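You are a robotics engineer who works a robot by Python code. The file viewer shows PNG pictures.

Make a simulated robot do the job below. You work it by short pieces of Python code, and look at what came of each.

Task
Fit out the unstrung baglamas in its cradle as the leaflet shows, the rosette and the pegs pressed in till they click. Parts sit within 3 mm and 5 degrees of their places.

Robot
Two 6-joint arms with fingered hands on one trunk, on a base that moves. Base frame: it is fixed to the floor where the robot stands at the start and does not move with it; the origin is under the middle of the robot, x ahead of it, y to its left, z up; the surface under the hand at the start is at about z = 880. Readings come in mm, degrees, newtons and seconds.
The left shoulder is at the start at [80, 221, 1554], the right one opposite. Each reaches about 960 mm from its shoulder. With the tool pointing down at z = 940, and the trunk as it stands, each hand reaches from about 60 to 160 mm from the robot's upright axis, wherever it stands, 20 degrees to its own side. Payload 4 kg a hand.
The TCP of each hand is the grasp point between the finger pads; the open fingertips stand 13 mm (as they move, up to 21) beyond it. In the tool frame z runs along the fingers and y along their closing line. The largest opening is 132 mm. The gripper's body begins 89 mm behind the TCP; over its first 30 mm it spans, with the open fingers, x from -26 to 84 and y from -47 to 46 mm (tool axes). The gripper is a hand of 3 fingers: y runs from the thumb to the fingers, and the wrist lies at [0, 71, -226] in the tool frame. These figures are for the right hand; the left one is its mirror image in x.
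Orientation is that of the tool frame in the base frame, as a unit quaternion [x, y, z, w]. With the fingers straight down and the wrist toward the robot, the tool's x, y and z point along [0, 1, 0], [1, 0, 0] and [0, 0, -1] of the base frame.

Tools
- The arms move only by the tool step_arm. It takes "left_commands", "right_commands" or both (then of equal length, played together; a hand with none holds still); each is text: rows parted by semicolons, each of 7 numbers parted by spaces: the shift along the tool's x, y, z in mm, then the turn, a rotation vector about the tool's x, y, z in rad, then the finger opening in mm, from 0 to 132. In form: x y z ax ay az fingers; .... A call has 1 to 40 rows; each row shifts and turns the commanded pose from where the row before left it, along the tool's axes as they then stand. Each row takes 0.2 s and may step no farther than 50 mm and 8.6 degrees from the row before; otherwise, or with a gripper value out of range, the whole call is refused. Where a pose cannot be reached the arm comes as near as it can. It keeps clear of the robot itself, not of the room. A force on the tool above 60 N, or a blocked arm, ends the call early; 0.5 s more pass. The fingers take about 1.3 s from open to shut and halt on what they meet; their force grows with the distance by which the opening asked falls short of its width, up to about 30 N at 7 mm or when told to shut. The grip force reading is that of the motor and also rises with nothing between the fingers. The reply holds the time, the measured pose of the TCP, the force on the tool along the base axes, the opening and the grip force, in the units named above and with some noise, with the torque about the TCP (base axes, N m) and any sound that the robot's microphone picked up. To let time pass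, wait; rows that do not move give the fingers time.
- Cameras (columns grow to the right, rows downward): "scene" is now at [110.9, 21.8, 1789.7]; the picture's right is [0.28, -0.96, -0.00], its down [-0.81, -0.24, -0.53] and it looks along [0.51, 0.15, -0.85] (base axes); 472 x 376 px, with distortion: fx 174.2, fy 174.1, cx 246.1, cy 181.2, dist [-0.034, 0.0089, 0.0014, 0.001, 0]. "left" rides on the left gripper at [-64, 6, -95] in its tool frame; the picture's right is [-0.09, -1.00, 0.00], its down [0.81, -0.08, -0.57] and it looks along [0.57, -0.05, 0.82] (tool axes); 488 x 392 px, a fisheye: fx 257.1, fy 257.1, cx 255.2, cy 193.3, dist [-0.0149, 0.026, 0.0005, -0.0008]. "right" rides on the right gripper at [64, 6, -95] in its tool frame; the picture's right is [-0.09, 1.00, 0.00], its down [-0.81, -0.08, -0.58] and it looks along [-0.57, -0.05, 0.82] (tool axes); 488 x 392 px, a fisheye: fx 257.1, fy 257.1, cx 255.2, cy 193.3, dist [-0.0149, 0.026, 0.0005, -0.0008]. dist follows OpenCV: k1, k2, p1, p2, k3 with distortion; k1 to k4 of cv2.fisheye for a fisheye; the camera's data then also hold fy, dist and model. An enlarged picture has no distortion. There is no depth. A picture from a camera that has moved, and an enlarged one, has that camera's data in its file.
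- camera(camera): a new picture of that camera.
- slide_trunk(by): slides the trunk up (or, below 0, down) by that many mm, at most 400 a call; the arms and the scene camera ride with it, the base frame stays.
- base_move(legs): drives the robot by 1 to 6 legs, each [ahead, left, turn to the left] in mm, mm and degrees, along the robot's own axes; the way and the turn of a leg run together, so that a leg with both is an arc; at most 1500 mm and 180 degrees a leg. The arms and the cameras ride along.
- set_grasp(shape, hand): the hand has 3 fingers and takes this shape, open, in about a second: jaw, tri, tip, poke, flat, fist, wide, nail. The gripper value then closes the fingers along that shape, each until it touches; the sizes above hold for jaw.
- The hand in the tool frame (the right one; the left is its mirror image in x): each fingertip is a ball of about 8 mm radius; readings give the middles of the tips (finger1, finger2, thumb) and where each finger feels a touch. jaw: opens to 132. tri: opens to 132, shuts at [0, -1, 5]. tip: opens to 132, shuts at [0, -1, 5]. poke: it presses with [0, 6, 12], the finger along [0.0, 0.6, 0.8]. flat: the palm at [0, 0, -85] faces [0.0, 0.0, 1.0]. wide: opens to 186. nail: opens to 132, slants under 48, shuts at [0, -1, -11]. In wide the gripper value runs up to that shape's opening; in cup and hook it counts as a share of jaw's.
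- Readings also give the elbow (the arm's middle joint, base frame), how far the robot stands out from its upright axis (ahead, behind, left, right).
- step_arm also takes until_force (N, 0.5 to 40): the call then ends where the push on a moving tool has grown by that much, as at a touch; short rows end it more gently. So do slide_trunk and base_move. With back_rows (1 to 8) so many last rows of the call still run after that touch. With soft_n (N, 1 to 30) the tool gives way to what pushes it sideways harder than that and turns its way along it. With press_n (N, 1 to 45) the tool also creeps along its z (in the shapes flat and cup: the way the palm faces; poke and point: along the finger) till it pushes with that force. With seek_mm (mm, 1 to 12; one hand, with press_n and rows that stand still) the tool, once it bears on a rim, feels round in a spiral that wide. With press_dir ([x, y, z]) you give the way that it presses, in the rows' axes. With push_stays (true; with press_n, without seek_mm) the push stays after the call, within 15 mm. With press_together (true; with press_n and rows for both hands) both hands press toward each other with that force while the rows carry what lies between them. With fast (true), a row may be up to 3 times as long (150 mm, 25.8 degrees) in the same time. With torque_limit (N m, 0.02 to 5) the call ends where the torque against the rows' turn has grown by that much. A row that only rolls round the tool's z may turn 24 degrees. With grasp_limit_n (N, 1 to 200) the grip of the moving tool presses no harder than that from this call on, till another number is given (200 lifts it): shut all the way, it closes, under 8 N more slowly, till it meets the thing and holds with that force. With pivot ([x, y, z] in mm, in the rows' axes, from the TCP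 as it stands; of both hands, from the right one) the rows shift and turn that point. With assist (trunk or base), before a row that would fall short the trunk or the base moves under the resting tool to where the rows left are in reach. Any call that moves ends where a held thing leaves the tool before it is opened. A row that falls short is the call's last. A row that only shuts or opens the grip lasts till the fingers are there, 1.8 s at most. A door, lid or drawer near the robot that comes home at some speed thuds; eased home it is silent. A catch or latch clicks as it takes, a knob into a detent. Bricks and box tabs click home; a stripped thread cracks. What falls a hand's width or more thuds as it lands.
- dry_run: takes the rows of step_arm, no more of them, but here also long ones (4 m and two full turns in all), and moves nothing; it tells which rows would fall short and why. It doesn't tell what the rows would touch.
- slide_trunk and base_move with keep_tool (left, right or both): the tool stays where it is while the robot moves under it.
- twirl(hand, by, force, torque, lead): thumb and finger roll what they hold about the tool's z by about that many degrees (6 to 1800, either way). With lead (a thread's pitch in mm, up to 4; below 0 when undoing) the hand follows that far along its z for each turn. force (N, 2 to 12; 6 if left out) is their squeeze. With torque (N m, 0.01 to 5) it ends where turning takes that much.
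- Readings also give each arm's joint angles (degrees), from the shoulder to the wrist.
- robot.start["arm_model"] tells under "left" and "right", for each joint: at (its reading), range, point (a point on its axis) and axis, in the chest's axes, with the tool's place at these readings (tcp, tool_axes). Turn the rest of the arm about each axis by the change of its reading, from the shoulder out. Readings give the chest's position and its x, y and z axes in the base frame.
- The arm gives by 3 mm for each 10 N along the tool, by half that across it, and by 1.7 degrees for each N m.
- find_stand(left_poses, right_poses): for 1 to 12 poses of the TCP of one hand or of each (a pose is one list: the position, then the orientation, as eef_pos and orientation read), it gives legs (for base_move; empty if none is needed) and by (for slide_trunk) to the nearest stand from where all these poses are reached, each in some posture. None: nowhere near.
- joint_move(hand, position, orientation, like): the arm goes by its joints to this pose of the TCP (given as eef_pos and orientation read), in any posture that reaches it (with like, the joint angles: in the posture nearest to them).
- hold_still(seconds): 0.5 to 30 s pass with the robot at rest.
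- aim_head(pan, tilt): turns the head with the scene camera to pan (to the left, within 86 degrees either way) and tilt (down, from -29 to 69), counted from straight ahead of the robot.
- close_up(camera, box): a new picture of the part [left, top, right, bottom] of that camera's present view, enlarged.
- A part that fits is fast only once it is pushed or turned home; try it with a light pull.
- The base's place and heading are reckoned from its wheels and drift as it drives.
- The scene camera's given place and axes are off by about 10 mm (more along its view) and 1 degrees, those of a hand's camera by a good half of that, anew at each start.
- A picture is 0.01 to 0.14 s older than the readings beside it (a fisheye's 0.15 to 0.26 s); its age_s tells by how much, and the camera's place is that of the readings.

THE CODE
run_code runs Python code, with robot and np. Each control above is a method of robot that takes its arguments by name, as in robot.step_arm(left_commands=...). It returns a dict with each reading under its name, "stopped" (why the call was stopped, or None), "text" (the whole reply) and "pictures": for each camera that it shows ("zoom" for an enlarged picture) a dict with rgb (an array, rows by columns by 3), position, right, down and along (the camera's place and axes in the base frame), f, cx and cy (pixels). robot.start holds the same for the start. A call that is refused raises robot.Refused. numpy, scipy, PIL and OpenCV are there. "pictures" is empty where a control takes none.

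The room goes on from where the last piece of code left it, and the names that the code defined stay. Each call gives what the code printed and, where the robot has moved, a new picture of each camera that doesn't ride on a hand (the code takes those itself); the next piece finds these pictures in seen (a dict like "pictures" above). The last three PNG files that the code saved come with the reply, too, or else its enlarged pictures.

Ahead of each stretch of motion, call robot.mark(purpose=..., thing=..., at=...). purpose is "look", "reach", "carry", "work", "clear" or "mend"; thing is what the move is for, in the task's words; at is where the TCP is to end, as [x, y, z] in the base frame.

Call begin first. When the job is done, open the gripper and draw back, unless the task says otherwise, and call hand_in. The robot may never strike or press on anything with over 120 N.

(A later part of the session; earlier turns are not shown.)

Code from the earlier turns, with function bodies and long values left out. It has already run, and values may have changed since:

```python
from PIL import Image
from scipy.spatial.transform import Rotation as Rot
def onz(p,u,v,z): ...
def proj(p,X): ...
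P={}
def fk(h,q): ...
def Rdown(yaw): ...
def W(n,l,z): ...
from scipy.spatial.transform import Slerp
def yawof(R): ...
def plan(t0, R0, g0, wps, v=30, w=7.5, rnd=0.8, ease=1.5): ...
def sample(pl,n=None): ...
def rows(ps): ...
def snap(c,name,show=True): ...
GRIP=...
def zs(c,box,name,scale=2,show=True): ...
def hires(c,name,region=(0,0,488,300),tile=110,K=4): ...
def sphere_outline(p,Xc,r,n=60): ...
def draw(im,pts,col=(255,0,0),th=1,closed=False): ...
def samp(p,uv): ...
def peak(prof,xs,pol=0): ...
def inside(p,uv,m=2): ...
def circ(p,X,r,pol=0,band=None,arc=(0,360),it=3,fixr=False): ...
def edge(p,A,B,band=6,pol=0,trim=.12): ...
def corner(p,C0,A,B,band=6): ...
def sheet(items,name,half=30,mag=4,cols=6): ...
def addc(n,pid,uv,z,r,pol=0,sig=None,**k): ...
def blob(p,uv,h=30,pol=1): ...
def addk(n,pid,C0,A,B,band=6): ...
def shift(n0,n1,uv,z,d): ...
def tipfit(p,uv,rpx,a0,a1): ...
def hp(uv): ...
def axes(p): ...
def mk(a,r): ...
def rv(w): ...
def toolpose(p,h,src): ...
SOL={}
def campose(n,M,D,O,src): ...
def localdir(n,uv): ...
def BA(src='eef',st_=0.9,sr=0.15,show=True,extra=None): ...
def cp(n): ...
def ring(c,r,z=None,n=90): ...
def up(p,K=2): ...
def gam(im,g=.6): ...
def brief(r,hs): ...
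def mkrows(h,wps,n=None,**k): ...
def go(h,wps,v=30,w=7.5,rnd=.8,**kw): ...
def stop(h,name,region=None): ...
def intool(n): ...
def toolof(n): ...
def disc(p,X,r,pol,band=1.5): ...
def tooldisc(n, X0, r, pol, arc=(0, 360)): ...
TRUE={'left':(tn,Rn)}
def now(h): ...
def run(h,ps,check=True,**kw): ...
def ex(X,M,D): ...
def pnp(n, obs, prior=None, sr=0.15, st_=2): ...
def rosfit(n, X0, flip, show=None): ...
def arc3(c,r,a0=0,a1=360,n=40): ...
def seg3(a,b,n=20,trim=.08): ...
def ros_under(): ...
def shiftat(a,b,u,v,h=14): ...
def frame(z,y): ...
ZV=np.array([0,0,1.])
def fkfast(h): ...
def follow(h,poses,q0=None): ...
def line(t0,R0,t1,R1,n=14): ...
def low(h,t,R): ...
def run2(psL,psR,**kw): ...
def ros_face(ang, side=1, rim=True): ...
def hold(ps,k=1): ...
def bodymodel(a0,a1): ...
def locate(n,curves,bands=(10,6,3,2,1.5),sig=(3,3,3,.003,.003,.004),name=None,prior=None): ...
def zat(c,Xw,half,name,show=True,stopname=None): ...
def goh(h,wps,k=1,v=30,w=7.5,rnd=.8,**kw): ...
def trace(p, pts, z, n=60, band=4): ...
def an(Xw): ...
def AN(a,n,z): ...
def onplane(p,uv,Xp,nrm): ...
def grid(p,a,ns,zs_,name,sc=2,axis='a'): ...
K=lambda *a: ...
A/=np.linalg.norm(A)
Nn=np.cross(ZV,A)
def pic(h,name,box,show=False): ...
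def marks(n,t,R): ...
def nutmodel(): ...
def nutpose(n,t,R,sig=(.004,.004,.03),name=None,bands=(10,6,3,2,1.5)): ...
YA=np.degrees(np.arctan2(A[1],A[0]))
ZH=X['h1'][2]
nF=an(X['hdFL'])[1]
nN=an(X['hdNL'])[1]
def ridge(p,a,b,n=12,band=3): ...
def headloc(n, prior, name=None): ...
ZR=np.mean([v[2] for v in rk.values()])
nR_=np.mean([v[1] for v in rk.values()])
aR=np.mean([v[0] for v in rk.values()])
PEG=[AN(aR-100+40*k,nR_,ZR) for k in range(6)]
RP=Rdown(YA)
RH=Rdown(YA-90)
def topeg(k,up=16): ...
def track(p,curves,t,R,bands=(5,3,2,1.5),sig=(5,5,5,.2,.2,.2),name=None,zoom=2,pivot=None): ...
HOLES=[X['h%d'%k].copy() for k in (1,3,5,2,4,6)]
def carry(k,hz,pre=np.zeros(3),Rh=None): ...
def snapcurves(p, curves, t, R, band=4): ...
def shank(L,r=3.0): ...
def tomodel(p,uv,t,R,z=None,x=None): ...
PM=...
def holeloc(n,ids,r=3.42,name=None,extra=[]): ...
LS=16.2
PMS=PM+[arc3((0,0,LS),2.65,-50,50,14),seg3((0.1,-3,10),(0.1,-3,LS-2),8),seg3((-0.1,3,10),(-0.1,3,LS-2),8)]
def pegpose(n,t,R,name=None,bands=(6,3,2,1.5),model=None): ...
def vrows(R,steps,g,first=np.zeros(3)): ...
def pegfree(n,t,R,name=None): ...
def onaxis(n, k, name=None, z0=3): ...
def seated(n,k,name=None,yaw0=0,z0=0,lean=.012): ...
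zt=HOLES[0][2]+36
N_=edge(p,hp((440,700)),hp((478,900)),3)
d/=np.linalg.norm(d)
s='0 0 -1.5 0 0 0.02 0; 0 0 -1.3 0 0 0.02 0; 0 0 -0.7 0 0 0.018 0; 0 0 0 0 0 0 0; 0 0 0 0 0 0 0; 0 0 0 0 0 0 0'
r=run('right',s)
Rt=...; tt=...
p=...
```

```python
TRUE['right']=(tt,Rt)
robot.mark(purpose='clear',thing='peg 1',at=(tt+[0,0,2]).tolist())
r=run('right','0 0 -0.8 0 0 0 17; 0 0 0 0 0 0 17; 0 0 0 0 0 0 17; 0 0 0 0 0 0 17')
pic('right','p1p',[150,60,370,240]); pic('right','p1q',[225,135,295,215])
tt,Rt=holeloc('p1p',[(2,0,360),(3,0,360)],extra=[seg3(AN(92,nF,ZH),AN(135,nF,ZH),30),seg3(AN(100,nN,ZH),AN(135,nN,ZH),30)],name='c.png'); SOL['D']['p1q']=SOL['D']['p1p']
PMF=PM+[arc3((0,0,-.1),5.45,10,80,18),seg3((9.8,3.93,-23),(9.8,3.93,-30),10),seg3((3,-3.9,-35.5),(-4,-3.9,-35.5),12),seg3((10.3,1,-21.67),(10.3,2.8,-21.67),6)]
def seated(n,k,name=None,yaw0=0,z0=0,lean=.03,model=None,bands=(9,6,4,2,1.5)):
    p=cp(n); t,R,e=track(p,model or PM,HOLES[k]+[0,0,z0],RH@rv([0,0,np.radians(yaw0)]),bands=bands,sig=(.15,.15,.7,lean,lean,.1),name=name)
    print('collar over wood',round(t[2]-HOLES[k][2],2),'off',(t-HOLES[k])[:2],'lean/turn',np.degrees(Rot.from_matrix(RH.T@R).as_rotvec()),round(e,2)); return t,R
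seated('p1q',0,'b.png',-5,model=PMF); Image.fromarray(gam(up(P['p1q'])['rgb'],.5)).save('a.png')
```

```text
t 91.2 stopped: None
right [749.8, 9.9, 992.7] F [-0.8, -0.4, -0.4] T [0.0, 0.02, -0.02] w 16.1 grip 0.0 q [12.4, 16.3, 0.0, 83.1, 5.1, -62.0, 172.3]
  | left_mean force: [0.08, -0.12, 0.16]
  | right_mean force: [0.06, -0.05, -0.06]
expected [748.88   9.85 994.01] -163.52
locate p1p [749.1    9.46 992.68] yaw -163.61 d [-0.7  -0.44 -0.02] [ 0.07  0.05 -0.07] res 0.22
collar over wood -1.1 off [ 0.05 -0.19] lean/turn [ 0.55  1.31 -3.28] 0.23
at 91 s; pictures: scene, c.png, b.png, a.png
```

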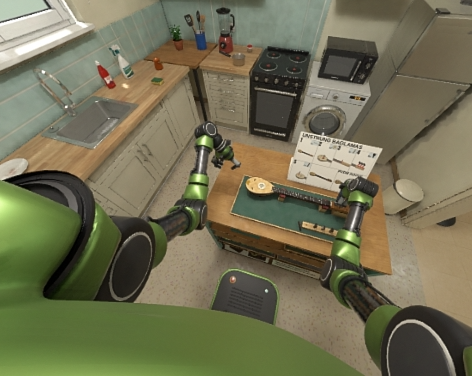

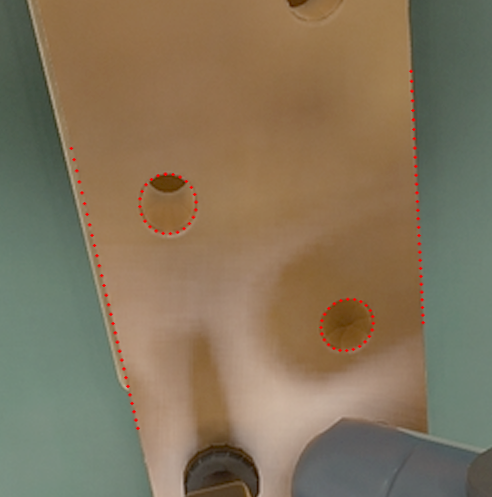

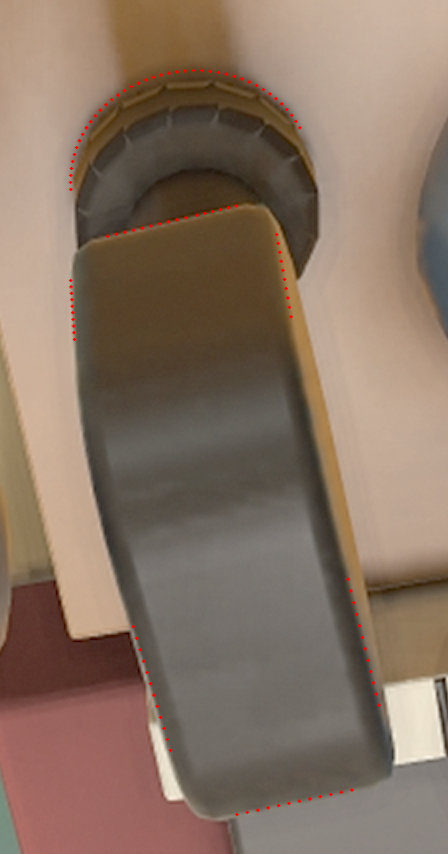

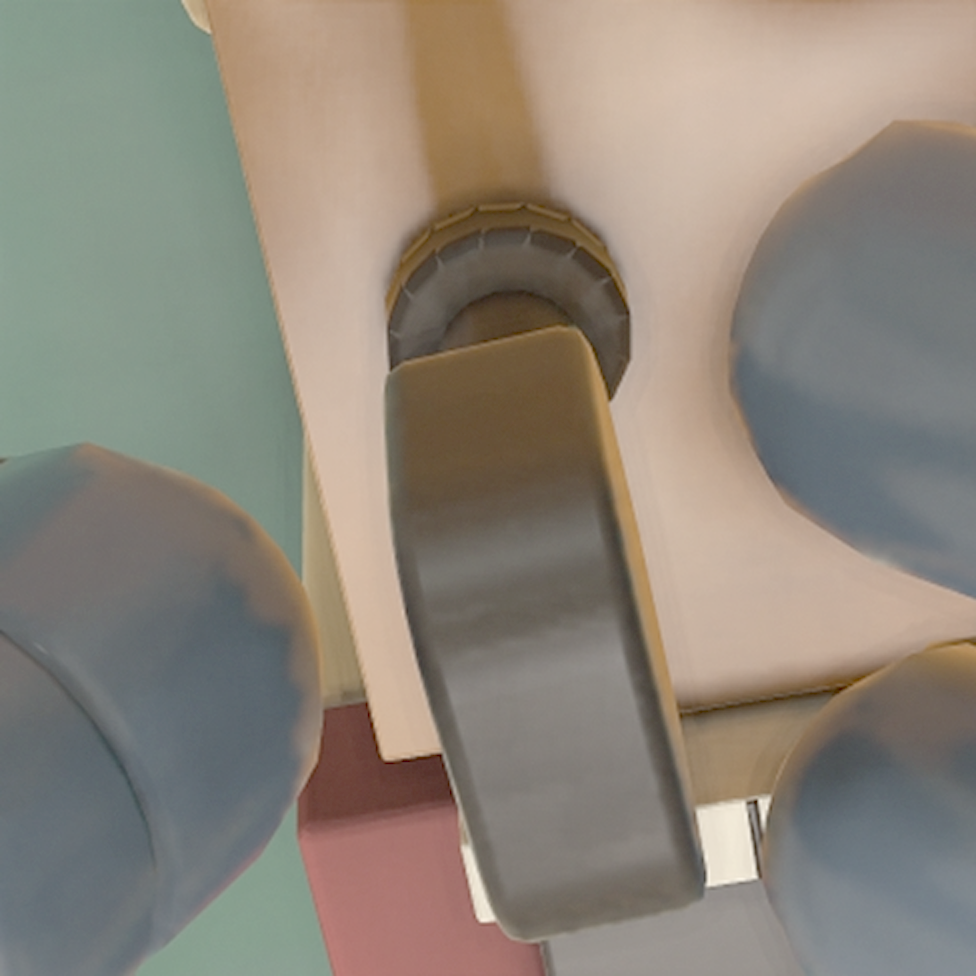

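```python
def linedir(n,a,b,ref):
    p=cp(n); N_=edge(p,hp(a),hp(b),3,trim=.02); d=np.cross(N_,ZV); d/=np.linalg.norm(d); ref=np.array(ref); d*=np.sign(d@ref); return round(float(np.degrees(np.arctan2(np.cross(ref,d)[2],ref@d))),2)
print('rack  ',linedir('p1z',(445,226),(615,212),A),linedir('p1z',(492,882),(665,870),A))
print('seated',linedir('p1q',(410,361),(555,328),Nn),linedir('p1q',(560,938),(685,911),Nn))
print('p1m   ',linedir('p1m',(428,457),(530,436),Nn),linedir('p1m',(515,944),(595,931),Nn))
print('p1k   ',linedir('p1k',(432,441),(538,430),Nn),linedir('p1k',(480,925),(590,916),Nn))
p=cp('p1q'); 
for uv,z in [((392,372),21.7),((583,327),21.7),((503,935),35.5),((702,895),35.5)]: print(an(onz(p,*hp(uv),ZH+z))-an(HOLES[0]))
p=cp('p1z'); 
for uv,z in [((422,234),21.7),((642,214),21.7),((466,875),35.5),((688,860),35.5)]: print(an(onz(p,*hp(uv),ZR+z))-an(PEG[0]))
```

```text
rack   -0.01 -0.04
seated 3.35 3.15
p1m    4.03 4.63
p1k    -0.64 -1.51
[ 9.93  3.69 21.7 ]
[10.39 -3.62 21.7 ]
[-6.42  2.95 35.5 ]
[-6.06 -4.48 35.5 ]
[-3.55  9.7  21.7 ]
[ 3.89  9.79 21.7 ]
[-3.53 -7.01 35.5 ]
[ 3.86 -7.02 35.5 ]
at 91 s; pictures: none, as the robot has not moved
```

```python
TRUE['right']=(tt,Rt)
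def nextpeg(k,zg,opn=16):
    tt,Rt=TRUE['right']; g=PEG[k].copy(); g[2]=zg; a0_,n0_,_=an(tt); a1_,n1_,_=an(g); g0=GRIP['right']
    wps=[(np.r_[tt[:2],1019],Rt,g0,14),(AN(a0_+.45*(a1_-a0_),-60,1018),Rdown(YA-52),opn,26),(AN(a1_-.06*(a1_-a0_),n1_+8,985),Rdown(YA-8),opn,26),(g+[0,0,20],RP,opn,18),(g,RP,opn,11)]
    ps=hold(mkrows('right',wps,w=7.5,rnd=.7),2); q,m=follow('right',ps); print('rows',len(ps)-1,'margin',round(m,1),np.round(q[-1]))
    robot.mark(purpose='reach',thing='peg %d'%(k+1),at=g.tolist())
    r=run('right',ps)
    if r is None: return
    n='p%da'%(k+1); pic('right',n,[150,95,370,290]); ak=an(PEG[k])[0]
    lo,hi=max(ak-40,aR-120),min(ak+50,aR+120)
    rm=[seg3(AN(lo,nR_+15,ZR),AN(hi,nR_+15,ZR),50),seg3(AN(ak-12,nR_-15,ZR),AN(ak-6,nR_-15,ZR),10),seg3(AN(ak+6,nR_-15,ZR),AN(ak+13,nR_-15,ZR),10),arc3(PEG[k],5.45,YA+10,YA+170,30)]
    tt,Rt=locate(n,rm,bands=(8,4,2,1.5),name='b.png',sig=(1.5,1.5,1.,.002,.002,.003)); TRUE['right']=(tt,Rt)
    z='p%dz'%(k+1); pic('right',z,[225,135,295,215]); SOL['D'][z]=SOL['D'][n]
    t,R=pegpose(z,Rt.T@(PEG[k]-tt),Rt.T@RP,name='a.png',model=PMF,bands=(8,5,3,2,1.5)); return t,R
pt,pR=nextpeg(1,ZR+34)
```

```text
rows 21 margin -0.7 [  13.    4.   90.   40. -101.   83.]
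t 95.5 stopped: None
right [588.2, 35.7, 945.3] F [-0.7, 0.1, 0.3] T [0.01, 0.0, 0.01] w 15.6 grip 0.1 q [13.3, 3.8, 0.0, 91.0, 39.6, -101.6, 83.4]
  | left_mean force: [0.07, 0.16, -0.51]
  | right_mean force: [0.21, 0.22, 0.1]
expected [588.04  36.05 944.2 ] -68.65
locate p2a [588.22  35.81 945.36] yaw -68.9 d [0.02 0.11 0.06] [-0.   -0.   -0.02] res 0.15
peg [-0.38 -0.4  35.18] [ 0.3  -0.16  0.1 ] tip [-0.43 -0.49 51.38] 0.24
at 96 s; pictures: scene, b.png, a.png
```

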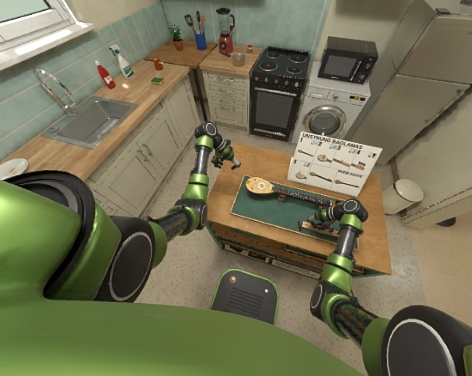

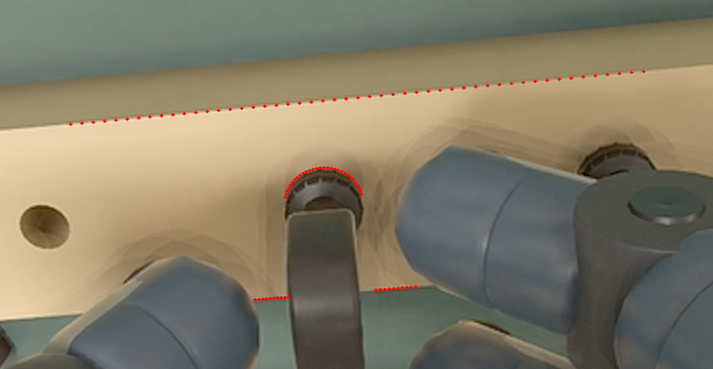

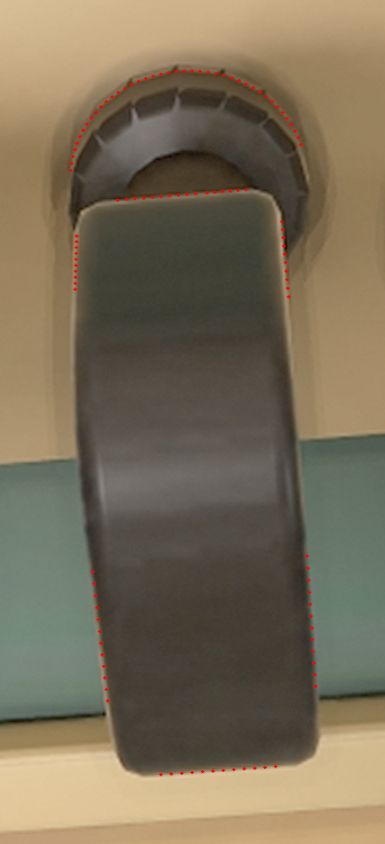

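```python
def grip(k,pt,zwant=34.4,N=11):
    r=run('right','%.2f %.2f %.2f 0 0 0 12; 0 0 0 0 0 0 0'%(pt[0],pt[1],pt[2]-zwant),grasp_limit_n=N); print(r['right_fingertips']); return np.array([0,0,zwant])
def hover(k,ids,pt,pR,extra=[]):
    n='p%dc'%(k+1); z='p%dd'%(k+1); pic('right',n,[150,30,370,240]); pic('right',z,[225,120,295,215])
    pt,pR=pegpose(z,pt,pR,name='a.png',bands=(10,6,3,2,1.5))
    tt,Rt=holeloc(n,ids,name='b.png',extra=extra); SOL['D'][z]=SOL['D'][n]; TRUE['right']=(tt,Rt)
    c,r_,e=circ(cp(z),HOLES[k],3.43,0,band=.7,arc=(YA-110,YA+70),fixr=True); print('hole seen',an(c)-an(HOLES[k]),round(e,3))
    print('tip-hole',an(tt+Rt@(pt+LS*pR[:,2]))-an(c),'lean/turn',np.degrees(Rot.from_matrix(RH.T@Rt@pR).as_rotvec())); return pt,pR,c
EXP=rv(np.radians([2.3,.5,-1.6]))
pt=grip(1,pt); pt=pt+[.25,-.6,0]; pR=EXP
r=carry(1,7.0,pre=pt+LS*pR[:,2],Rh=RH@pR.T); print(r['right_fingertips'])
pt,pR,hc=hover(1,[(4,0,360),(5,0,360),(6,0,360),(3,YA-100,YA+60)],pt,pR)
```

```text
t 96.8 stopped: None
right [587.2, 37.0, 944.7] F [0.4, -0.3, -0.4] T [-0.01, -0.02, -0.03] w 5.5 grip 10.8 q [13.2, 3.7, 0.0, 90.9, 39.6, -101.4, 83.4]
  | right_touch: [[10.6, 2.8, 5.7], [-9.1, 4.1, 4.7], [1.1, -4.0, 3.1]]
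expected [587.72  36.04 944.58] -68.9
[[11.9, 9.7, 4.7], [-11.9, 10.4, 5.4], [0.7, -10.1, 3.2]]
rows 21 margin 7.8 [ 17.  19.  83.  10. -66. 164.]
t 101.3 stopped: None
right [765.1, -25.9, 1020.2] F [0.3, -0.4, 0.9] T [-0.02, -0.01, -0.02] w 6.0 grip 11.0 q [17.2, 18.5, 0.0, 84.3, 10.6, -66.2, 164.1]
  | left_mean force: [-0.22, -0.12, -0.1]
  | right_mean force: [-0.4, -0.23, -0.21]
  | right_touch: [[11.0, 2.8, 5.0], [-9.5, 5.1, 4.0], [1.4, -4.0, 2.6]]
expected [ 763.53  -26.15 1019.49] -160.24
[[11.3, 8.4, 5.2], [-11.9, 10.4, 5.4], [0.6, -11.1, 2.9]]
peg [-0.   -1.7  34.38] [ 3.14 -0.09 -5.07] tip [-0.07 -2.58 50.56] 0.27
locate p2c [ 764.63  -25.19 1019.12] yaw -160.09 d [-0.47  0.71 -1.08] [ 0.04 -0.03  0.07] res 0.18
hole seen [-0.01 -0.18  0.  ] 0.035
tip-hole [-1.1   3.05  6.61] lean/turn [ 1.02 -0.86 -3.6 ]
at 101 s; pictures: scene, a.png, b.png
```

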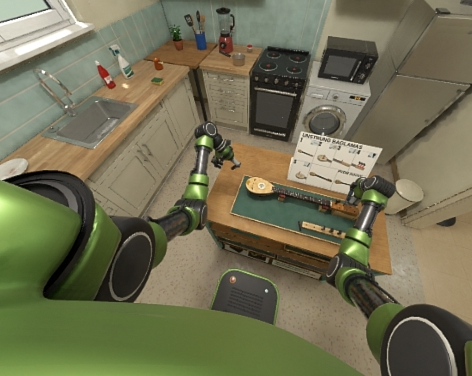

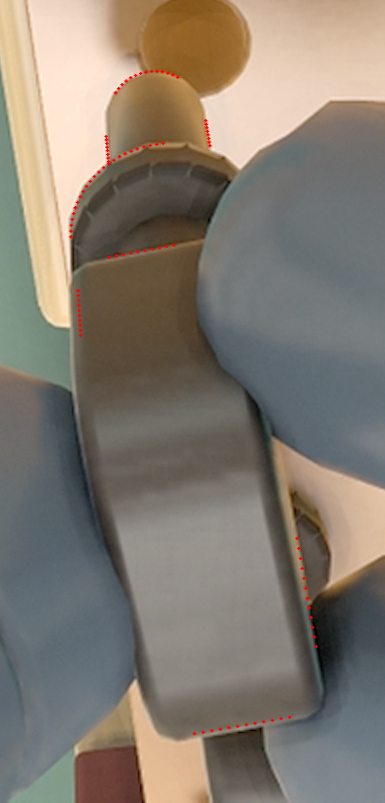

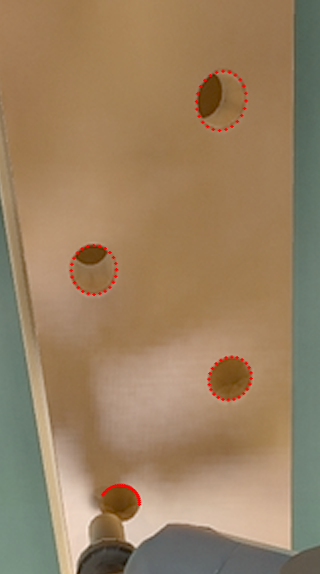

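```python
def pegyaw(n,t,R):
    # turn of the peg about its own axis, from the two cross edges of its head
    p=intool(n); out=[]
    for a,b in [((10.3,-2.8,-21.67),(10.3,1.2,-21.67)),((-6.95,-2.4,-35.7),(-6.95,2.6,-35.7))]:
        N_=edge(p,proj(p,t+R@np.array(a)),proj(p,t+R@np.array(b)),3,trim=.02); d=R.T@np.cross(N_,R[:,2]); d*=np.sign(d[1]); out.append(np.degrees(np.arctan2(-d[0],d[1])))
    return np.array(out)
print(pegyaw('p2d',pt,pR))
PMS2=[PMS[0],PMS[1],PMS[4]]+PMS[5:]+[seg3((9.9,-3.93,-23),(9.9,-3.93,-28),10)]
for y in (0,-1.5):
    t,R=pegpose('p2d',pt,pR@rv([0,0,np.radians(y)]),name='a.png',bands=(6,3,2,1.5),model=PMS2); print(pegyaw('p2d',t,R))
```

```text
[-1.07 -1.12]
peg [-0.12 -1.83 34.38] [ 2.47  0.26 -5.  ] tip [-0.08 -2.53 50.56] 0.15
[-1.45 -0.67]
peg [-0.12 -1.83 34.38] [ 2.49  0.26 -5.08] tip [-0.08 -2.54 50.56] 0.17
[-1.36 -0.62]
at 101 s; pictures: a.png
```

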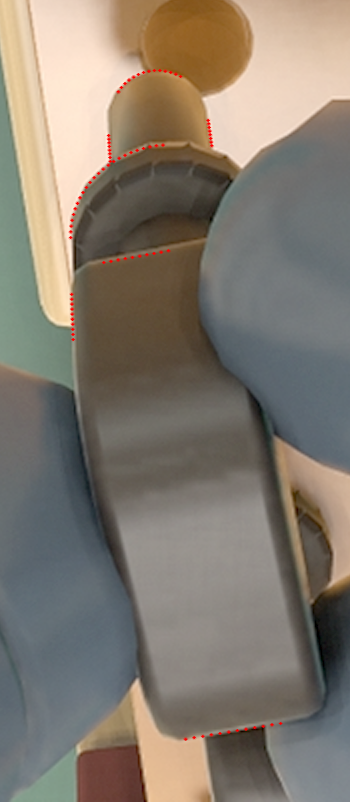

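```python
def align(k,pt,pR,hc,extra_yaw=0,h=2.0,into=0):
    Rh=RH@(pR@rv([0,0,np.radians(extra_yaw)])).T; tip=pt+LS*pR[:,2]; tgt=hc+[0,0,h]-Rh@tip
    if into: return run('right',mkrows('right',[(tgt+[0,0,1.5],Rh,0),(tgt-[0,0,h+into],Rh,0,3)],v=4,w=3,rnd=.4),until_force=5)
    return goh('right',[(tgt,Rh,0)],k=3,v=5,w=4,rnd=.4)
def recheck(k,ids,pt,pR,tag='e'):
    n='p%d%s'%(k+1,tag); z=n+'z'; pic('right',n,[150,30,370,240]); pic('right',z,[225,120,295,215])
    pt,pR=pegpose(z,pt,pR,name='a.png',bands=(6,3,2,1.5),model=PMS2); dy=pegyaw(z,pt,pR); print('edges',dy); pR=pR@rv([0,0,np.radians(dy.mean())])
    tt,Rt=holeloc(n,ids); SOL['D'][z]=SOL['D'][n]; TRUE['right']=(tt,Rt); d=an(tt+Rt@(pt+LS*pR[:,2]))-an(HOLES[k])
    print('tip-hole',d,'lean/turn',np.degrees(Rot.from_matrix(RH.T@Rt@pR).as_rotvec())); return pt,pR,d
pt,pR=t,R@rv(np.radians([.15,0,-1.0]))
r=align(1,pt,pR,hc,extra_yaw=-.5); print(r['right_fingertips'])
pt,pR,d=recheck(1,[(4,0,360),(5,0,360),(6,0,360)],pt,pR)
```

```text
t 102.5 stopped: None
right [762.1, -27.0, 1013.3] F [-0.4, 0.4, -0.1] T [-0.03, 0.04, -0.03] w 6.0 grip 11.6 q [16.5, 18.0, 0.0, 84.2, 6.5, -65.3, 170.0]
  | left_mean force: [-0.18, -0.06, -0.04]
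  | right_mean force: [0.08, 0.06, 0.19]
  | right_touch: [[11.4, 2.6, 4.7], [-9.2, 4.8, 4.2], [0.9, -3.9, 2.2]]
expected [ 762.43  -26.72 1014.52] -165.23
[[11.3, 8.4, 5.2], [-11.9, 10.4, 5.4], [0.6, -11.1, 2.9]]
peg [-0.02 -1.78 34.38] [ 2.76 -0.1  -5.99] tip [-0.09 -2.56 50.56] 0.12
edges [-0.27 -0.39]
locate p2e [ 761.67  -26.94 1013.26] yaw -165.09 d [-0.43  0.06 -0.04] [0.   0.   0.15] res 0.18
tip-hole [-0.21 -1.04  0.74] lean/turn [ 0.09 -0.51  0.14]
at 103 s; pictures: scene, a.png
```

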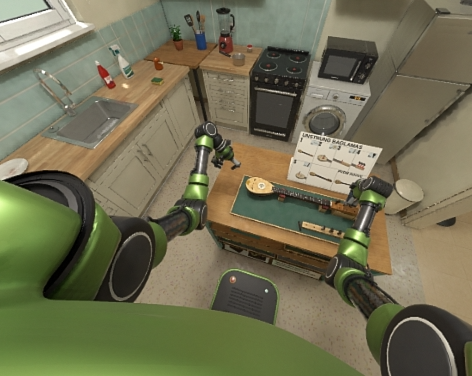

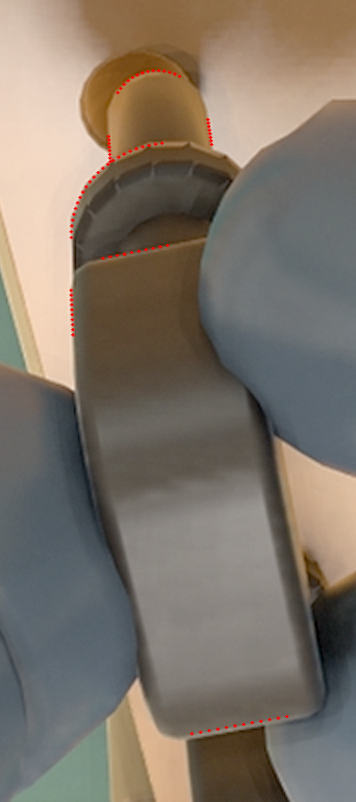

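```python
def insert(k,d,over=5.5):
    tt,Rt=TRUE['right']; robot.mark(purpose='work',thing='peg %d: press it in till it clicks'%(k+1),at=(HOLES[k]+[0,0,34]).tolist())
    lat=-(d[0]*A+d[1]*Nn); h=d[2]; dz=h+7
    r=run('right',vrows(Rt,[0,min(h*.6,1.5),1.5,2,(dz-min(h*.6,1.5)-3.5)/2,(dz-min(h*.6,1.5)-3.5)/2],0,lat),until_force=5)
    return r
def push(k,depth,over=5.5):
    tt,Rt=TRUE['right']; rem=LS-depth+over; r=run('right',vrows(Rt,[rem*.28,rem*.36,rem*.36,0,-over*.45,-over*.3],0)); return r
r=insert(1,d)
pic('right','p2g',[225,120,295,215]); Image.fromarray(gam(up(P['p2g'])['rgb'],.5)).save('a.png')
```

```text
t 104.1 stopped: None
right [764.5, -25.7, 1007.4] F [0.3, 1.1, 1.7] T [0.02, 0.02, 0.01] w 5.8 grip 11.5 q [16.5, 18.1, 0.0, 83.0, 6.5, -64.2, 169.9]
  | right_touch: [[10.5, 3.1, 5.0], [-9.3, 4.8, 4.3], [1.1, -3.3, 2.5]]
expected [ 762.71  -26.76 1005.51] -165.09
at 104 s; pictures: scene, a.png
```

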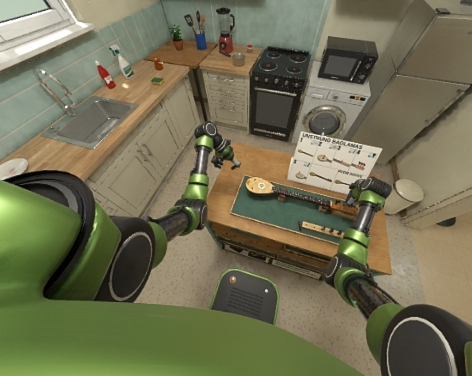

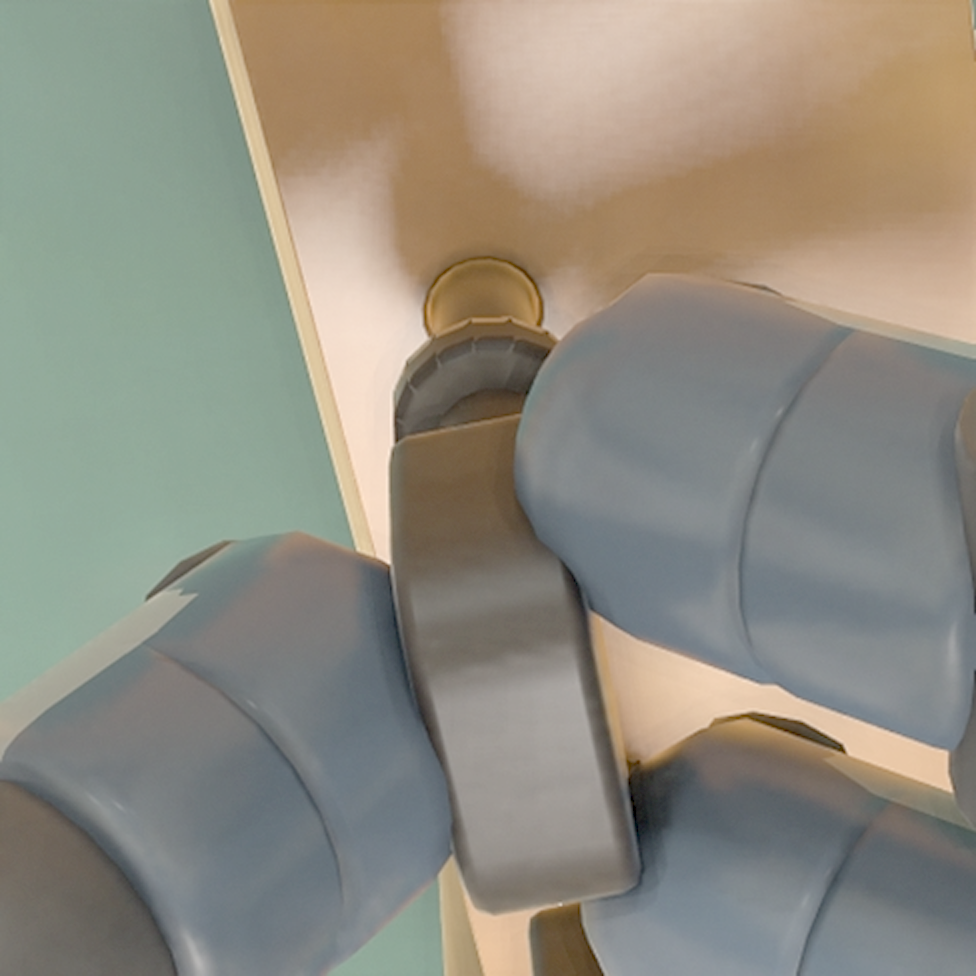

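```python
r=push(1,7); print(r['right_fingertips'])
def verify(k,ids,tag='h'):
    n='p%d%s'%(k+1,tag); z=n+'z'; pic('right',n,[150,30,370,240]); pic('right',z,[225,130,295,215])
    tt,Rt=holeloc(n,ids); SOL['D'][z]=SOL['D'][n]; TRUE['right']=(tt,Rt)
    t,R=seated(z,k,'b.png',0,model=[PM[0],PM[1],PM[4],seg3((9.9,-3.93,-23),(9.9,-3.93,-28),10)],lean=.015,bands=(6,4,2,1.5)); dy=pegyaw(z,Rt.T@(t-tt),Rt.T@R); print('turn',np.degrees(Rot.from_matrix(RH.T@R).as_rotvec())[2]+dy)
    Image.fromarray(gam(up(P[z])['rgb'],.5)).save('a.png')
verify(1,[(4,0,360),(5,0,360)])
```

```text
t 105.5 stopped: None
right [762.9, -26.0, 995.4] F [-0.9, 0.7, 2.5] T [0.03, 0.01, 0.0] w 5.8 grip 11.1 q [16.5, 18.1, 0.0, 81.2, 6.7, -62.3, 169.6]
  | right_touch: [[10.4, 1.9, 3.7], [-9.7, 3.8, 3.9], [1.1, -3.9, 4.3]]
  | heard: snap
expected [762.7  -26.75 994.93] -165.09
[[11.3, 8.4, 5.2], [-12.0, 9.8, 5.3], [0.6, -11.1, 2.9]]
locate p2h [763.05 -26.31 994.63] yaw -165.18 d [ 0.15 -0.31 -0.77] [ 0.   -0.01  0.08] res 0.19
collar over wood -0.21 off [ 0.13 -0.12] lean/turn [-0.79 -0.77  0.15] 0.21
turn [-0.6   0.17]
at 106 s; pictures: scene, b.png, a.png
```

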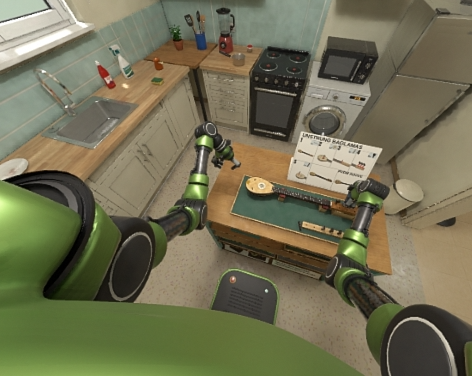

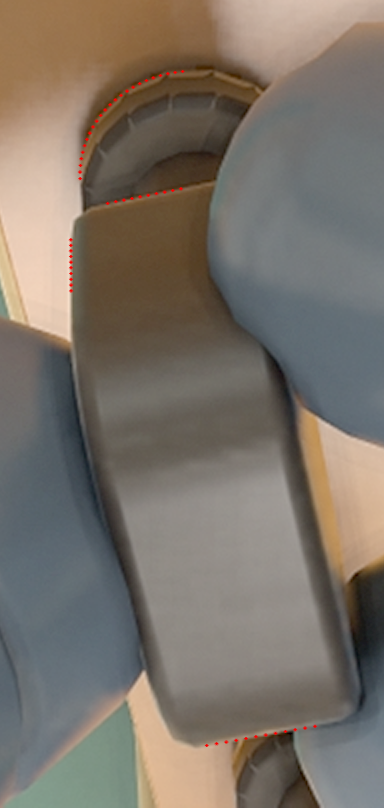

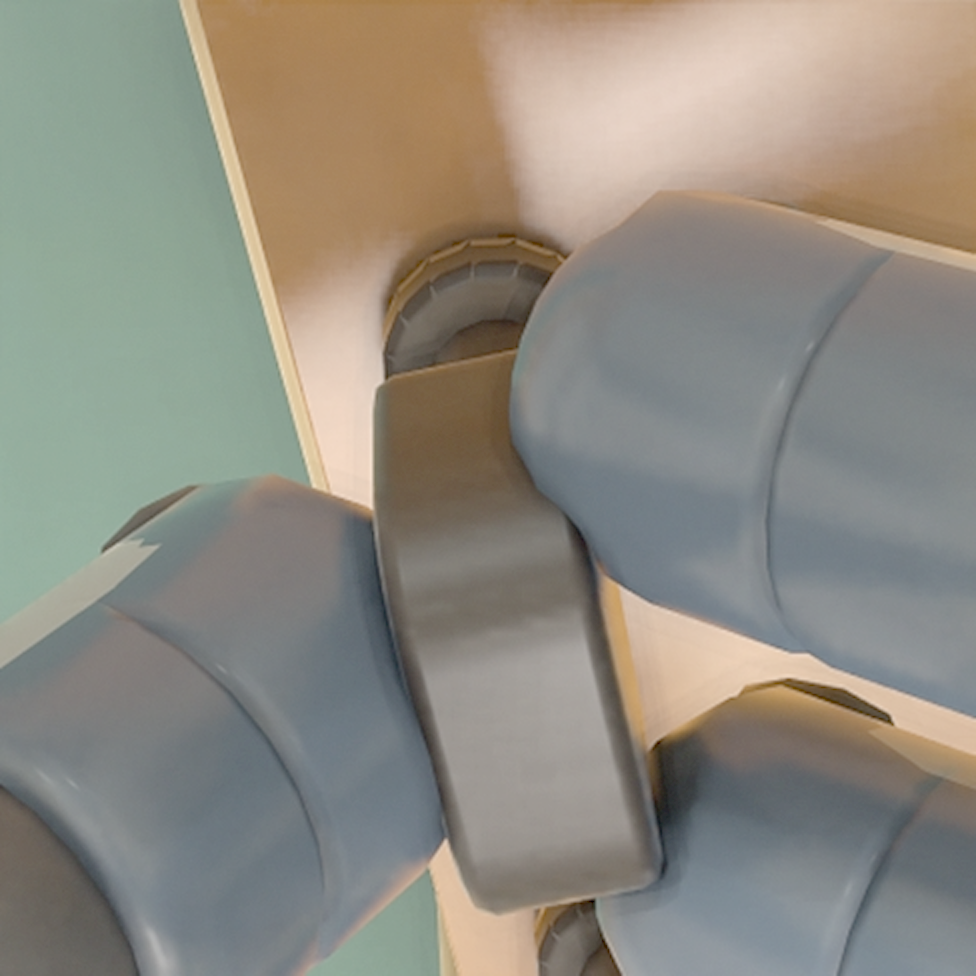

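```python
def nextpeg(k,zg,opn=16,rel=15):
    tt,Rt=TRUE['right']; g=PEG[k].copy(); g[2]=zg; a0_,n0_,_=an(tt); a1_,n1_,_=an(g)
    robot.mark(purpose='clear',thing='peg %d'%k,at=[float(tt[0]),float(tt[1]),1019.])
    r=run('right','0 0 -0.5 0 0 0 %g; 0 0 -1 0 0 0 %g'%(rel,rel)); tt,Rt=TRUE['right']
    if r['right_gripper_width']<11: print('not open yet'); return
    wps=[(np.r_[tt[:2],1019],Rt,rel,14),(AN(a0_+.45*(a1_-a0_),-60,1018),Rdown(YA-52),opn,26),(AN(a1_-.06*(a1_-a0_),n1_+8,982),Rdown(YA-8),opn,26),(g+[0,0,20],RP,opn,18),(g,RP,opn,11)]
    ps=hold(mkrows('right',wps,w=7.5,rnd=.7),2); q,m=follow('right',ps); print('rows',len(ps)-1,'margin',round(m,1),np.round(q[-1]))
    robot.mark(purpose='reach',thing='peg %d'%(k+1),at=g.tolist())
    r=run('right',ps)
    if r is None: return
    return atpeg(k)
def atpeg(k):
    n='p%da'%(k+1); pic('right',n,[150,95,370,290]); ak=an(PEG[k])[0]
    lo,hi=max(ak-40,aR-120),min(ak+50,aR+120)
    rm=[seg3(AN(lo,nR_+15,ZR),AN(hi,nR_+15,ZR),50),seg3(AN(ak-12,nR_-15,ZR),AN(ak-6,nR_-15,ZR),10),seg3(AN(ak+6,nR_-15,ZR),AN(ak+13,nR_-15,ZR),10),arc3(PEG[k],5.45,YA+10,YA+170,30)]
    tt,Rt=locate(n,rm,bands=(8,4,2,1.5),name='b.png',sig=(1.5,1.5,1.,.002,.002,.003)); TRUE['right']=(tt,Rt)
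    z='p%dz'%(k+1); pic('right',z,[225,135,295,215]); SOL['D'][z]=SOL['D'][n]
    return pegpose(z,Rt.T@(PEG[k]-tt),Rt.T@RP,name='a.png',model=PMF,bands=(8,5,3,2,1.5))
res_=nextpeg(2,ZR+34)
```

```text
t 106.9 stopped: None
right [763.7, -26.7, 996.5] F [0.0, 0.4, -0.1] T [-0.02, -0.01, -0.01] w 15.7 grip 0.1 q [16.5, 18.0, 0.0, 81.4, 6.6, -62.5, 169.7]
expected [763.12 -26.3  996.13] -165.18
rows 21 margin 2.2 [  19.    6.   88.   39. -104.   78.]
t 111.2 stopped: None
right [601.8, -0.9, 944.6] F [0.3, -0.4, 0.3] T [0.02, 0.04, 0.01] w 16.9 grip 0.1 q [18.7, 5.4, 0.0, 89.1, 38.9, -104.8, 78.7]
  | left_mean force: [0.08, -0.16, -0.07]
  | right_mean force: [0.26, 0.13, -0.38]
expected [602.6   -1.18 944.19] -68.65
locate p3a [602.49  -1.73 945.47] yaw -68.66 d [ 0.69 -0.83  0.87] [-0.    0.01  0.02] res 0.13
peg [-0.11 -0.69 35.26] [ 0.41 -0.26  0.35] tip [-0.19 -0.81 51.46] 0.26
at 111 s; pictures: scene, b.png, a.png
```

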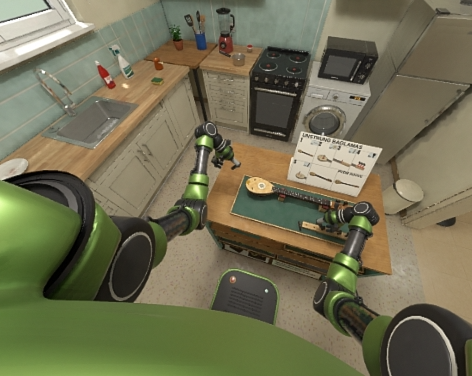

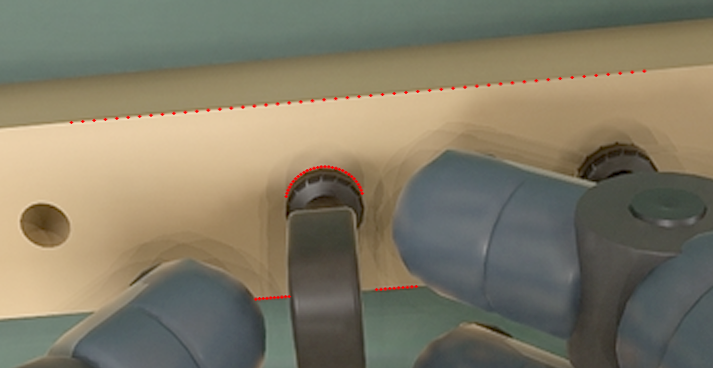

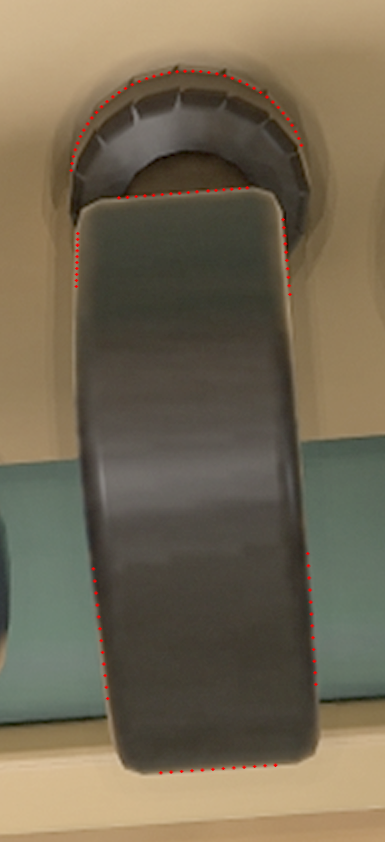

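```python
pt,pR=res_; pt=grip(2,pt,zwant=35.2,N=7.5)+[.2,-.8,0]; pR=rv(np.radians([2.4,.3,-2.3]))
r=carry(2,7.0,pre=pt+LS*pR[:,2],Rh=RH@pR.T); print(r['right_fingertips'])
def sides(a0_,a1_): return [seg3(AN(a0_,nF,ZH),AN(a1_,nF,ZH),30),seg3(AN(a0_+6,nN,ZH),AN(a1_,nN,ZH),30)]
def hover(k,ids,pt,pR,extra=[]):
    n='p%dc'%(k+1); z='p%dd'%(k+1); pic('right',n,[150,30,370,240]); pic('right',z,[225,120,295,215])
    pt,pR=pegpose(z,pt,pR,name='a.png',bands=(12,7,3,2,1.5),model=PMS2); dy=pegyaw(z,pt,pR); print('edges',dy); pR=pR@rv([0,0,np.radians(dy.mean())])
    tt,Rt=holeloc(n,ids,name='b.png',extra=extra); SOL['D'][z]=SOL['D'][n]; TRUE['right']=(tt,Rt)
    c,r_,e=circ(cp(z),HOLES[k],3.43,0,band=.7,arc=(YA-110,YA+70),fixr=True); print('hole seen',an(c)-an(HOLES[k]),round(e,3))
    print('tip-hole',an(tt+Rt@(pt+LS*pR[:,2]))-an(c),'lean/turn',np.degrees(Rot.from_matrix(RH.T@Rt@pR).as_rotvec())); return pt,pR,c
pt,pR,hc=hover(2,[(6,0,360),(5,YA-100,YA+60)],pt,pR,extra=sides(160,195))
```

```text
t 112.7 stopped: None
right [602.9, -0.3, 946.7] F [0.6, -1.3, -0.1] T [0.02, 0.05, -0.03] w 4.4 grip 7.5 q [18.6, 5.3, 0.0, 89.2, 38.9, -104.7, 78.8]
  | right_touch: [[10.3, 4.2, 5.2], [-10.6, 3.9, 4.6], [-0.8, -3.8, 3.9]]
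expected [602.13  -1.13 945.4 ] -68.66
[[12.3, 10.4, 5.5], [-12.6, 10.5, 5.1], [-0.2, -11.0, 4.0]]
rows 21 margin 9.1 [ 21.  21.  81.  12. -66. 161.]
t 117.1 stopped: None
right [776.0, -60.3, 1018.4] F [0.6, 0.3, 1.1] T [0.01, -0.03, 0.0] w 3.1 grip 7.9 q [21.2, 20.2, 0.0, 81.8, 12.6, -66.4, 160.6]
  | left_mean force: [-0.04, 0.06, 0.1]
  | right_mean force: [-0.15, 0.12, 0.03]
  | right_touch: [[10.5, 4.0, 5.6], [-9.5, 4.6, 4.9], [-0.5, -3.7, 4.1]]
expected [ 777.24  -61.51 1020.29] -160.94
[[12.3, 10.4, 5.5], [-12.6, 10.5, 5.1], [-0.2, -11.0, 4.0]]
peg [ 0.27 -0.72 35.04] [ 1.08  0.64 -1.29] tip [ 0.44 -1.03 51.24] 0.27
edges [-0.8  -1.02]
locate p3c [ 776.37  -61.45 1018.44] yaw -160.95 d [ 0.37 -1.15  0.04] [ 0.05 -0.04  0.04] res 0.19
hole seen [0.   0.13 0.  ] 0.052
tip-hole [-0.45 -1.33  5.3 ] lean/turn [-1.27  0.06  0.1 ]
at 117 s; pictures: scene, a.png, b.png
```

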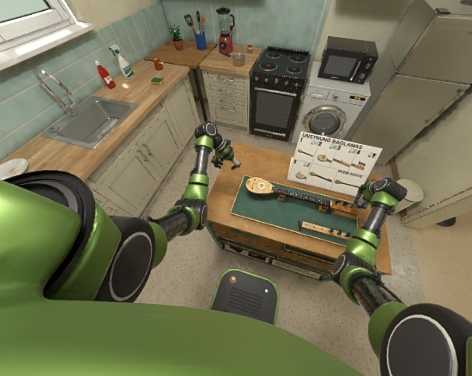

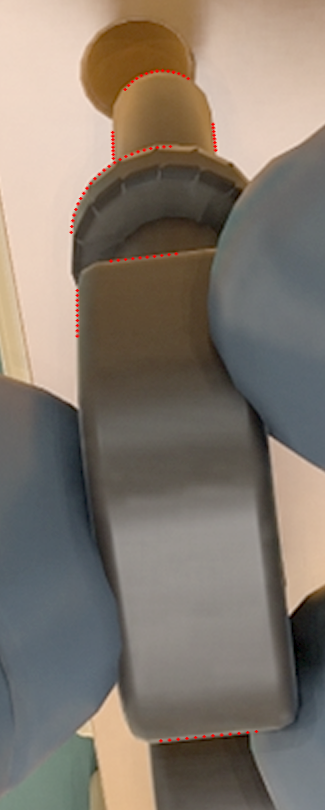

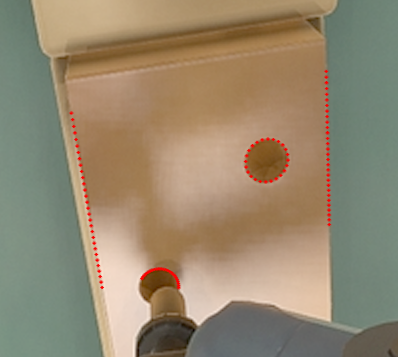

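```python
def enter(k,pt,pR,hc,extra_yaw=0,depth=7):
    Rh=RH@(pR@rv([0,0,np.radians(extra_yaw)])).T; tip=pt+LS*pR[:,2]; g=hc-Rh@tip; tt,Rt=TRUE['right']
    robot.mark(purpose='work',thing='peg %d: press it in till it clicks'%(k+1),at=(HOLES[k]+[0,0,34]).tolist())
    h0=tt[2]-g[2]; Rm=Slerp([0,1],Rot.from_matrix(np.array([Rt,Rh])))(.6).as_matrix(); m=tt*.4+g*.6; m[2]=g[2]+h0*.8
    ps=[(tt,Rt,0),(m,Rm,0)]+[(g+[0,0,h],Rh,0) for h in (h0*.55,1.5,0,-2,-4.5,-depth)]
    return run('right',ps,until_force=5)
r=enter(2,pt,pR,hc,extra_yaw=-.5)
pic('right','p3g',[225,120,295,215]); Image.fromarray(gam(up(P['p3g'])['rgb'],.5)).save('a.png')
```

```text
t 119.0 stopped: None
right [777.7, -61.2, 1007.9] F [-0.3, -0.3, 1.7] T [0.02, 0.01, 0.04] w 3.2 grip 7.7 q [21.3, 19.5, 0.0, 80.8, 12.9, -63.5, 160.3]
  | right_touch: [[11.3, 3.7, 4.8], [-9.6, 4.5, 5.1], [0.1, -3.9, 4.3]]
expected [ 776.75  -61.86 1006.14] -161.35
at 119 s; pictures: scene, a.png
```

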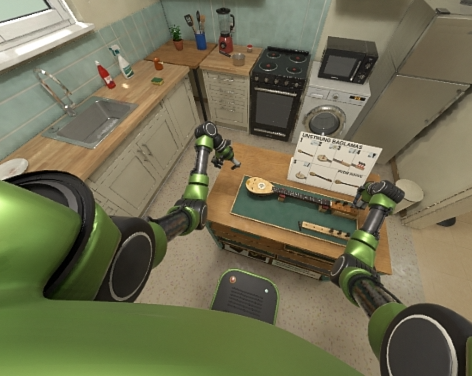

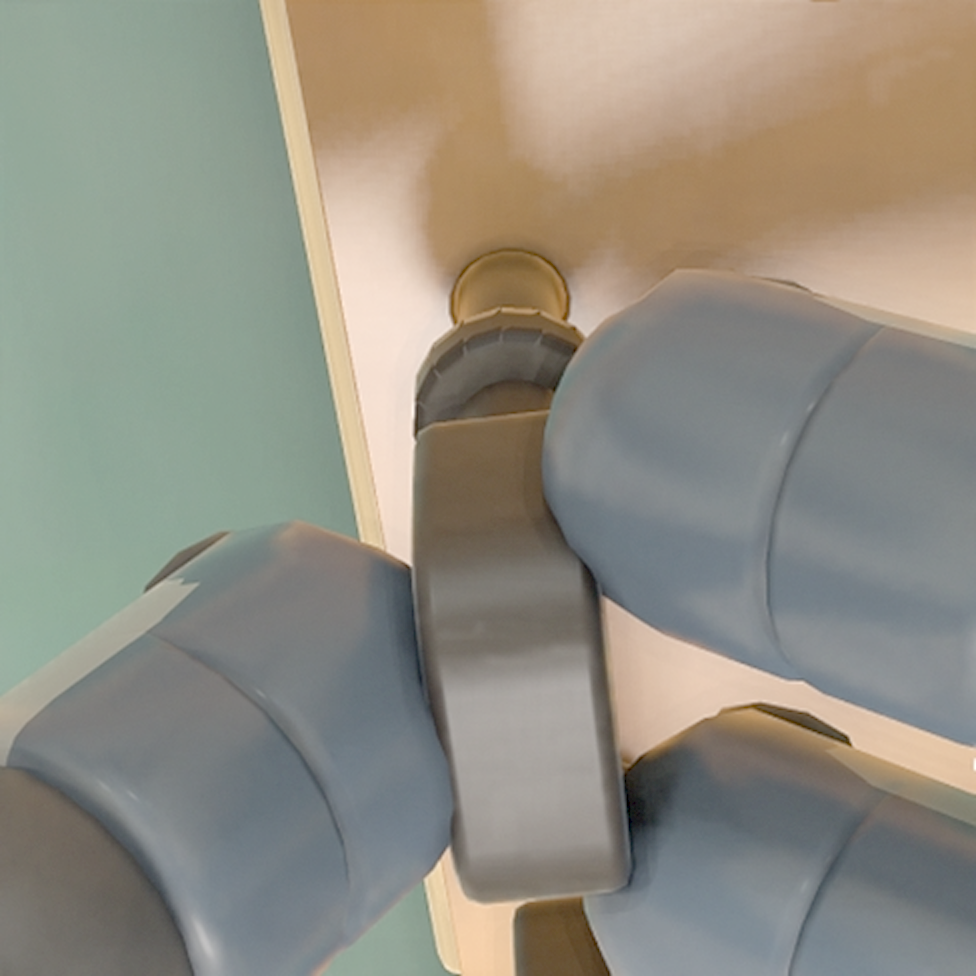

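```python
def push(k,depth,over=5.5,**kw):
    tt,Rt=TRUE['right']; rem=LS-depth+over; return run('right',vrows(Rt,[rem*.28,rem*.36,rem*.36,0,-over*.45,-over*.3],0),**kw)
def verify(k,ids,tag='h',extra=[]):
    n='p%d%s'%(k+1,tag); z=n+'z'; pic('right',n,[150,30,370,240]); pic('right',z,[225,130,295,215])
    tt,Rt=holeloc(n,ids,extra=extra); SOL['D'][z]=SOL['D'][n]; TRUE['right']=(tt,Rt)
    t,R=seated(z,k,'b.png',0,model=[PM[0],PM[1],PM[4],seg3((9.9,-3.93,-23),(9.9,-3.93,-28),10)],lean=.015,bands=(6,4,2,1.5)); dy=pegyaw(z,Rt.T@(t-tt),Rt.T@R); print('turn',np.degrees(Rot.from_matrix(RH.T@R).as_rotvec())[2]+dy)
r=push(2,7,grasp_limit_n=9); print(r['right_fingertips'])
verify(2,[(6,0,360)],extra=sides(165,195))
```

```text
t 120.4 stopped: None
right [777.4, -60.6, 997.1] F [-0.8, -0.5, 2.1] T [-0.01, -0.04, -0.01] w 4.6 grip 9.3 q [21.3, 19.3, 0.0, 79.2, 13.0, -61.7, 159.9]
  | right_touch: [[11.2, 3.8, 4.5], [-9.0, 4.8, 5.4], [-0.1, -4.3, 4.1]]
  | heard: snap
expected [776.74 -61.85 995.56] -161.35
[[12.3, 10.4, 5.5], [-12.6, 10.5, 5.1], [-0.4, -10.1, 2.8]]
locate p3h [777.06 -61.35 995.89] yaw -161.31 d [-0.34 -0.75 -1.21] [-0.01 -0.01  0.03] res 0.12
collar over wood 0.61 off [ 0.02 -0.09] lean/turn [-0.4   0.12  0.26] 0.11
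turn [ 0.4  -0.35]
at 120 s; pictures: scene, b.png
```

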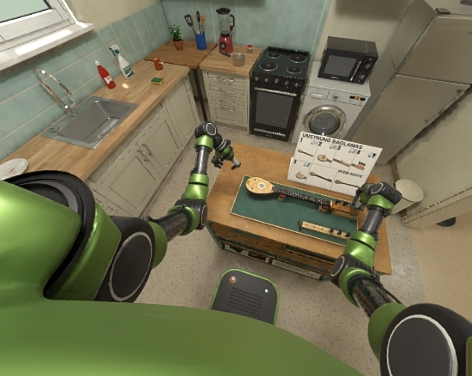

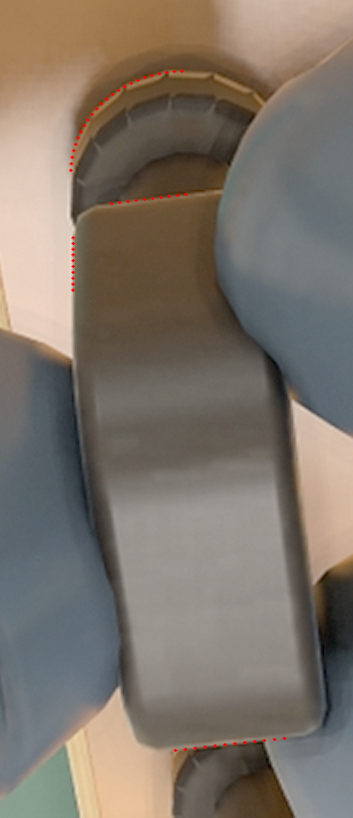

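```python
res_=nextpeg(3,ZR+34)
```

```text
t 122.0 stopped: None
right [778.6, -60.0, 996.5] F [0.9, 0.2, -0.1] T [-0.02, -0.06, 0.0] w 14.6 grip 0.0 q [21.2, 19.5, 0.0, 79.2, 13.0, -61.8, 160.0]
expected [777.1  -61.34 997.39] -161.31
rows 21 margin 6.2 [  24.    8.   85.   38. -107.   74.]
t 126.2 stopped: None
right [618.8, -37.7, 945.0] F [0.1, -0.7, 0.5] T [-0.04, 0.03, -0.02] w 14.9 grip 0.0 q [23.9, 7.7, 0.0, 86.1, 38.4, -107.5, 74.1]
  | left_mean force: [0.08, 0.32, 0.08]
  | right_mean force: [0.14, 0.1, 0.46]
expected [617.15 -38.44 944.16] -68.65
locate p4a [617.5  -38.36 944.9 ] yaw -68.73 d [-1.3  -0.66 -0.1 ] [ 0.   -0.   -0.01] res 0.18
peg [-0.77 -0.02 34.69] [-0.   -0.38  0.22] tip [-0.88 -0.02 50.88] 0.23
at 126 s; pictures: scene, b.png, a.png
```

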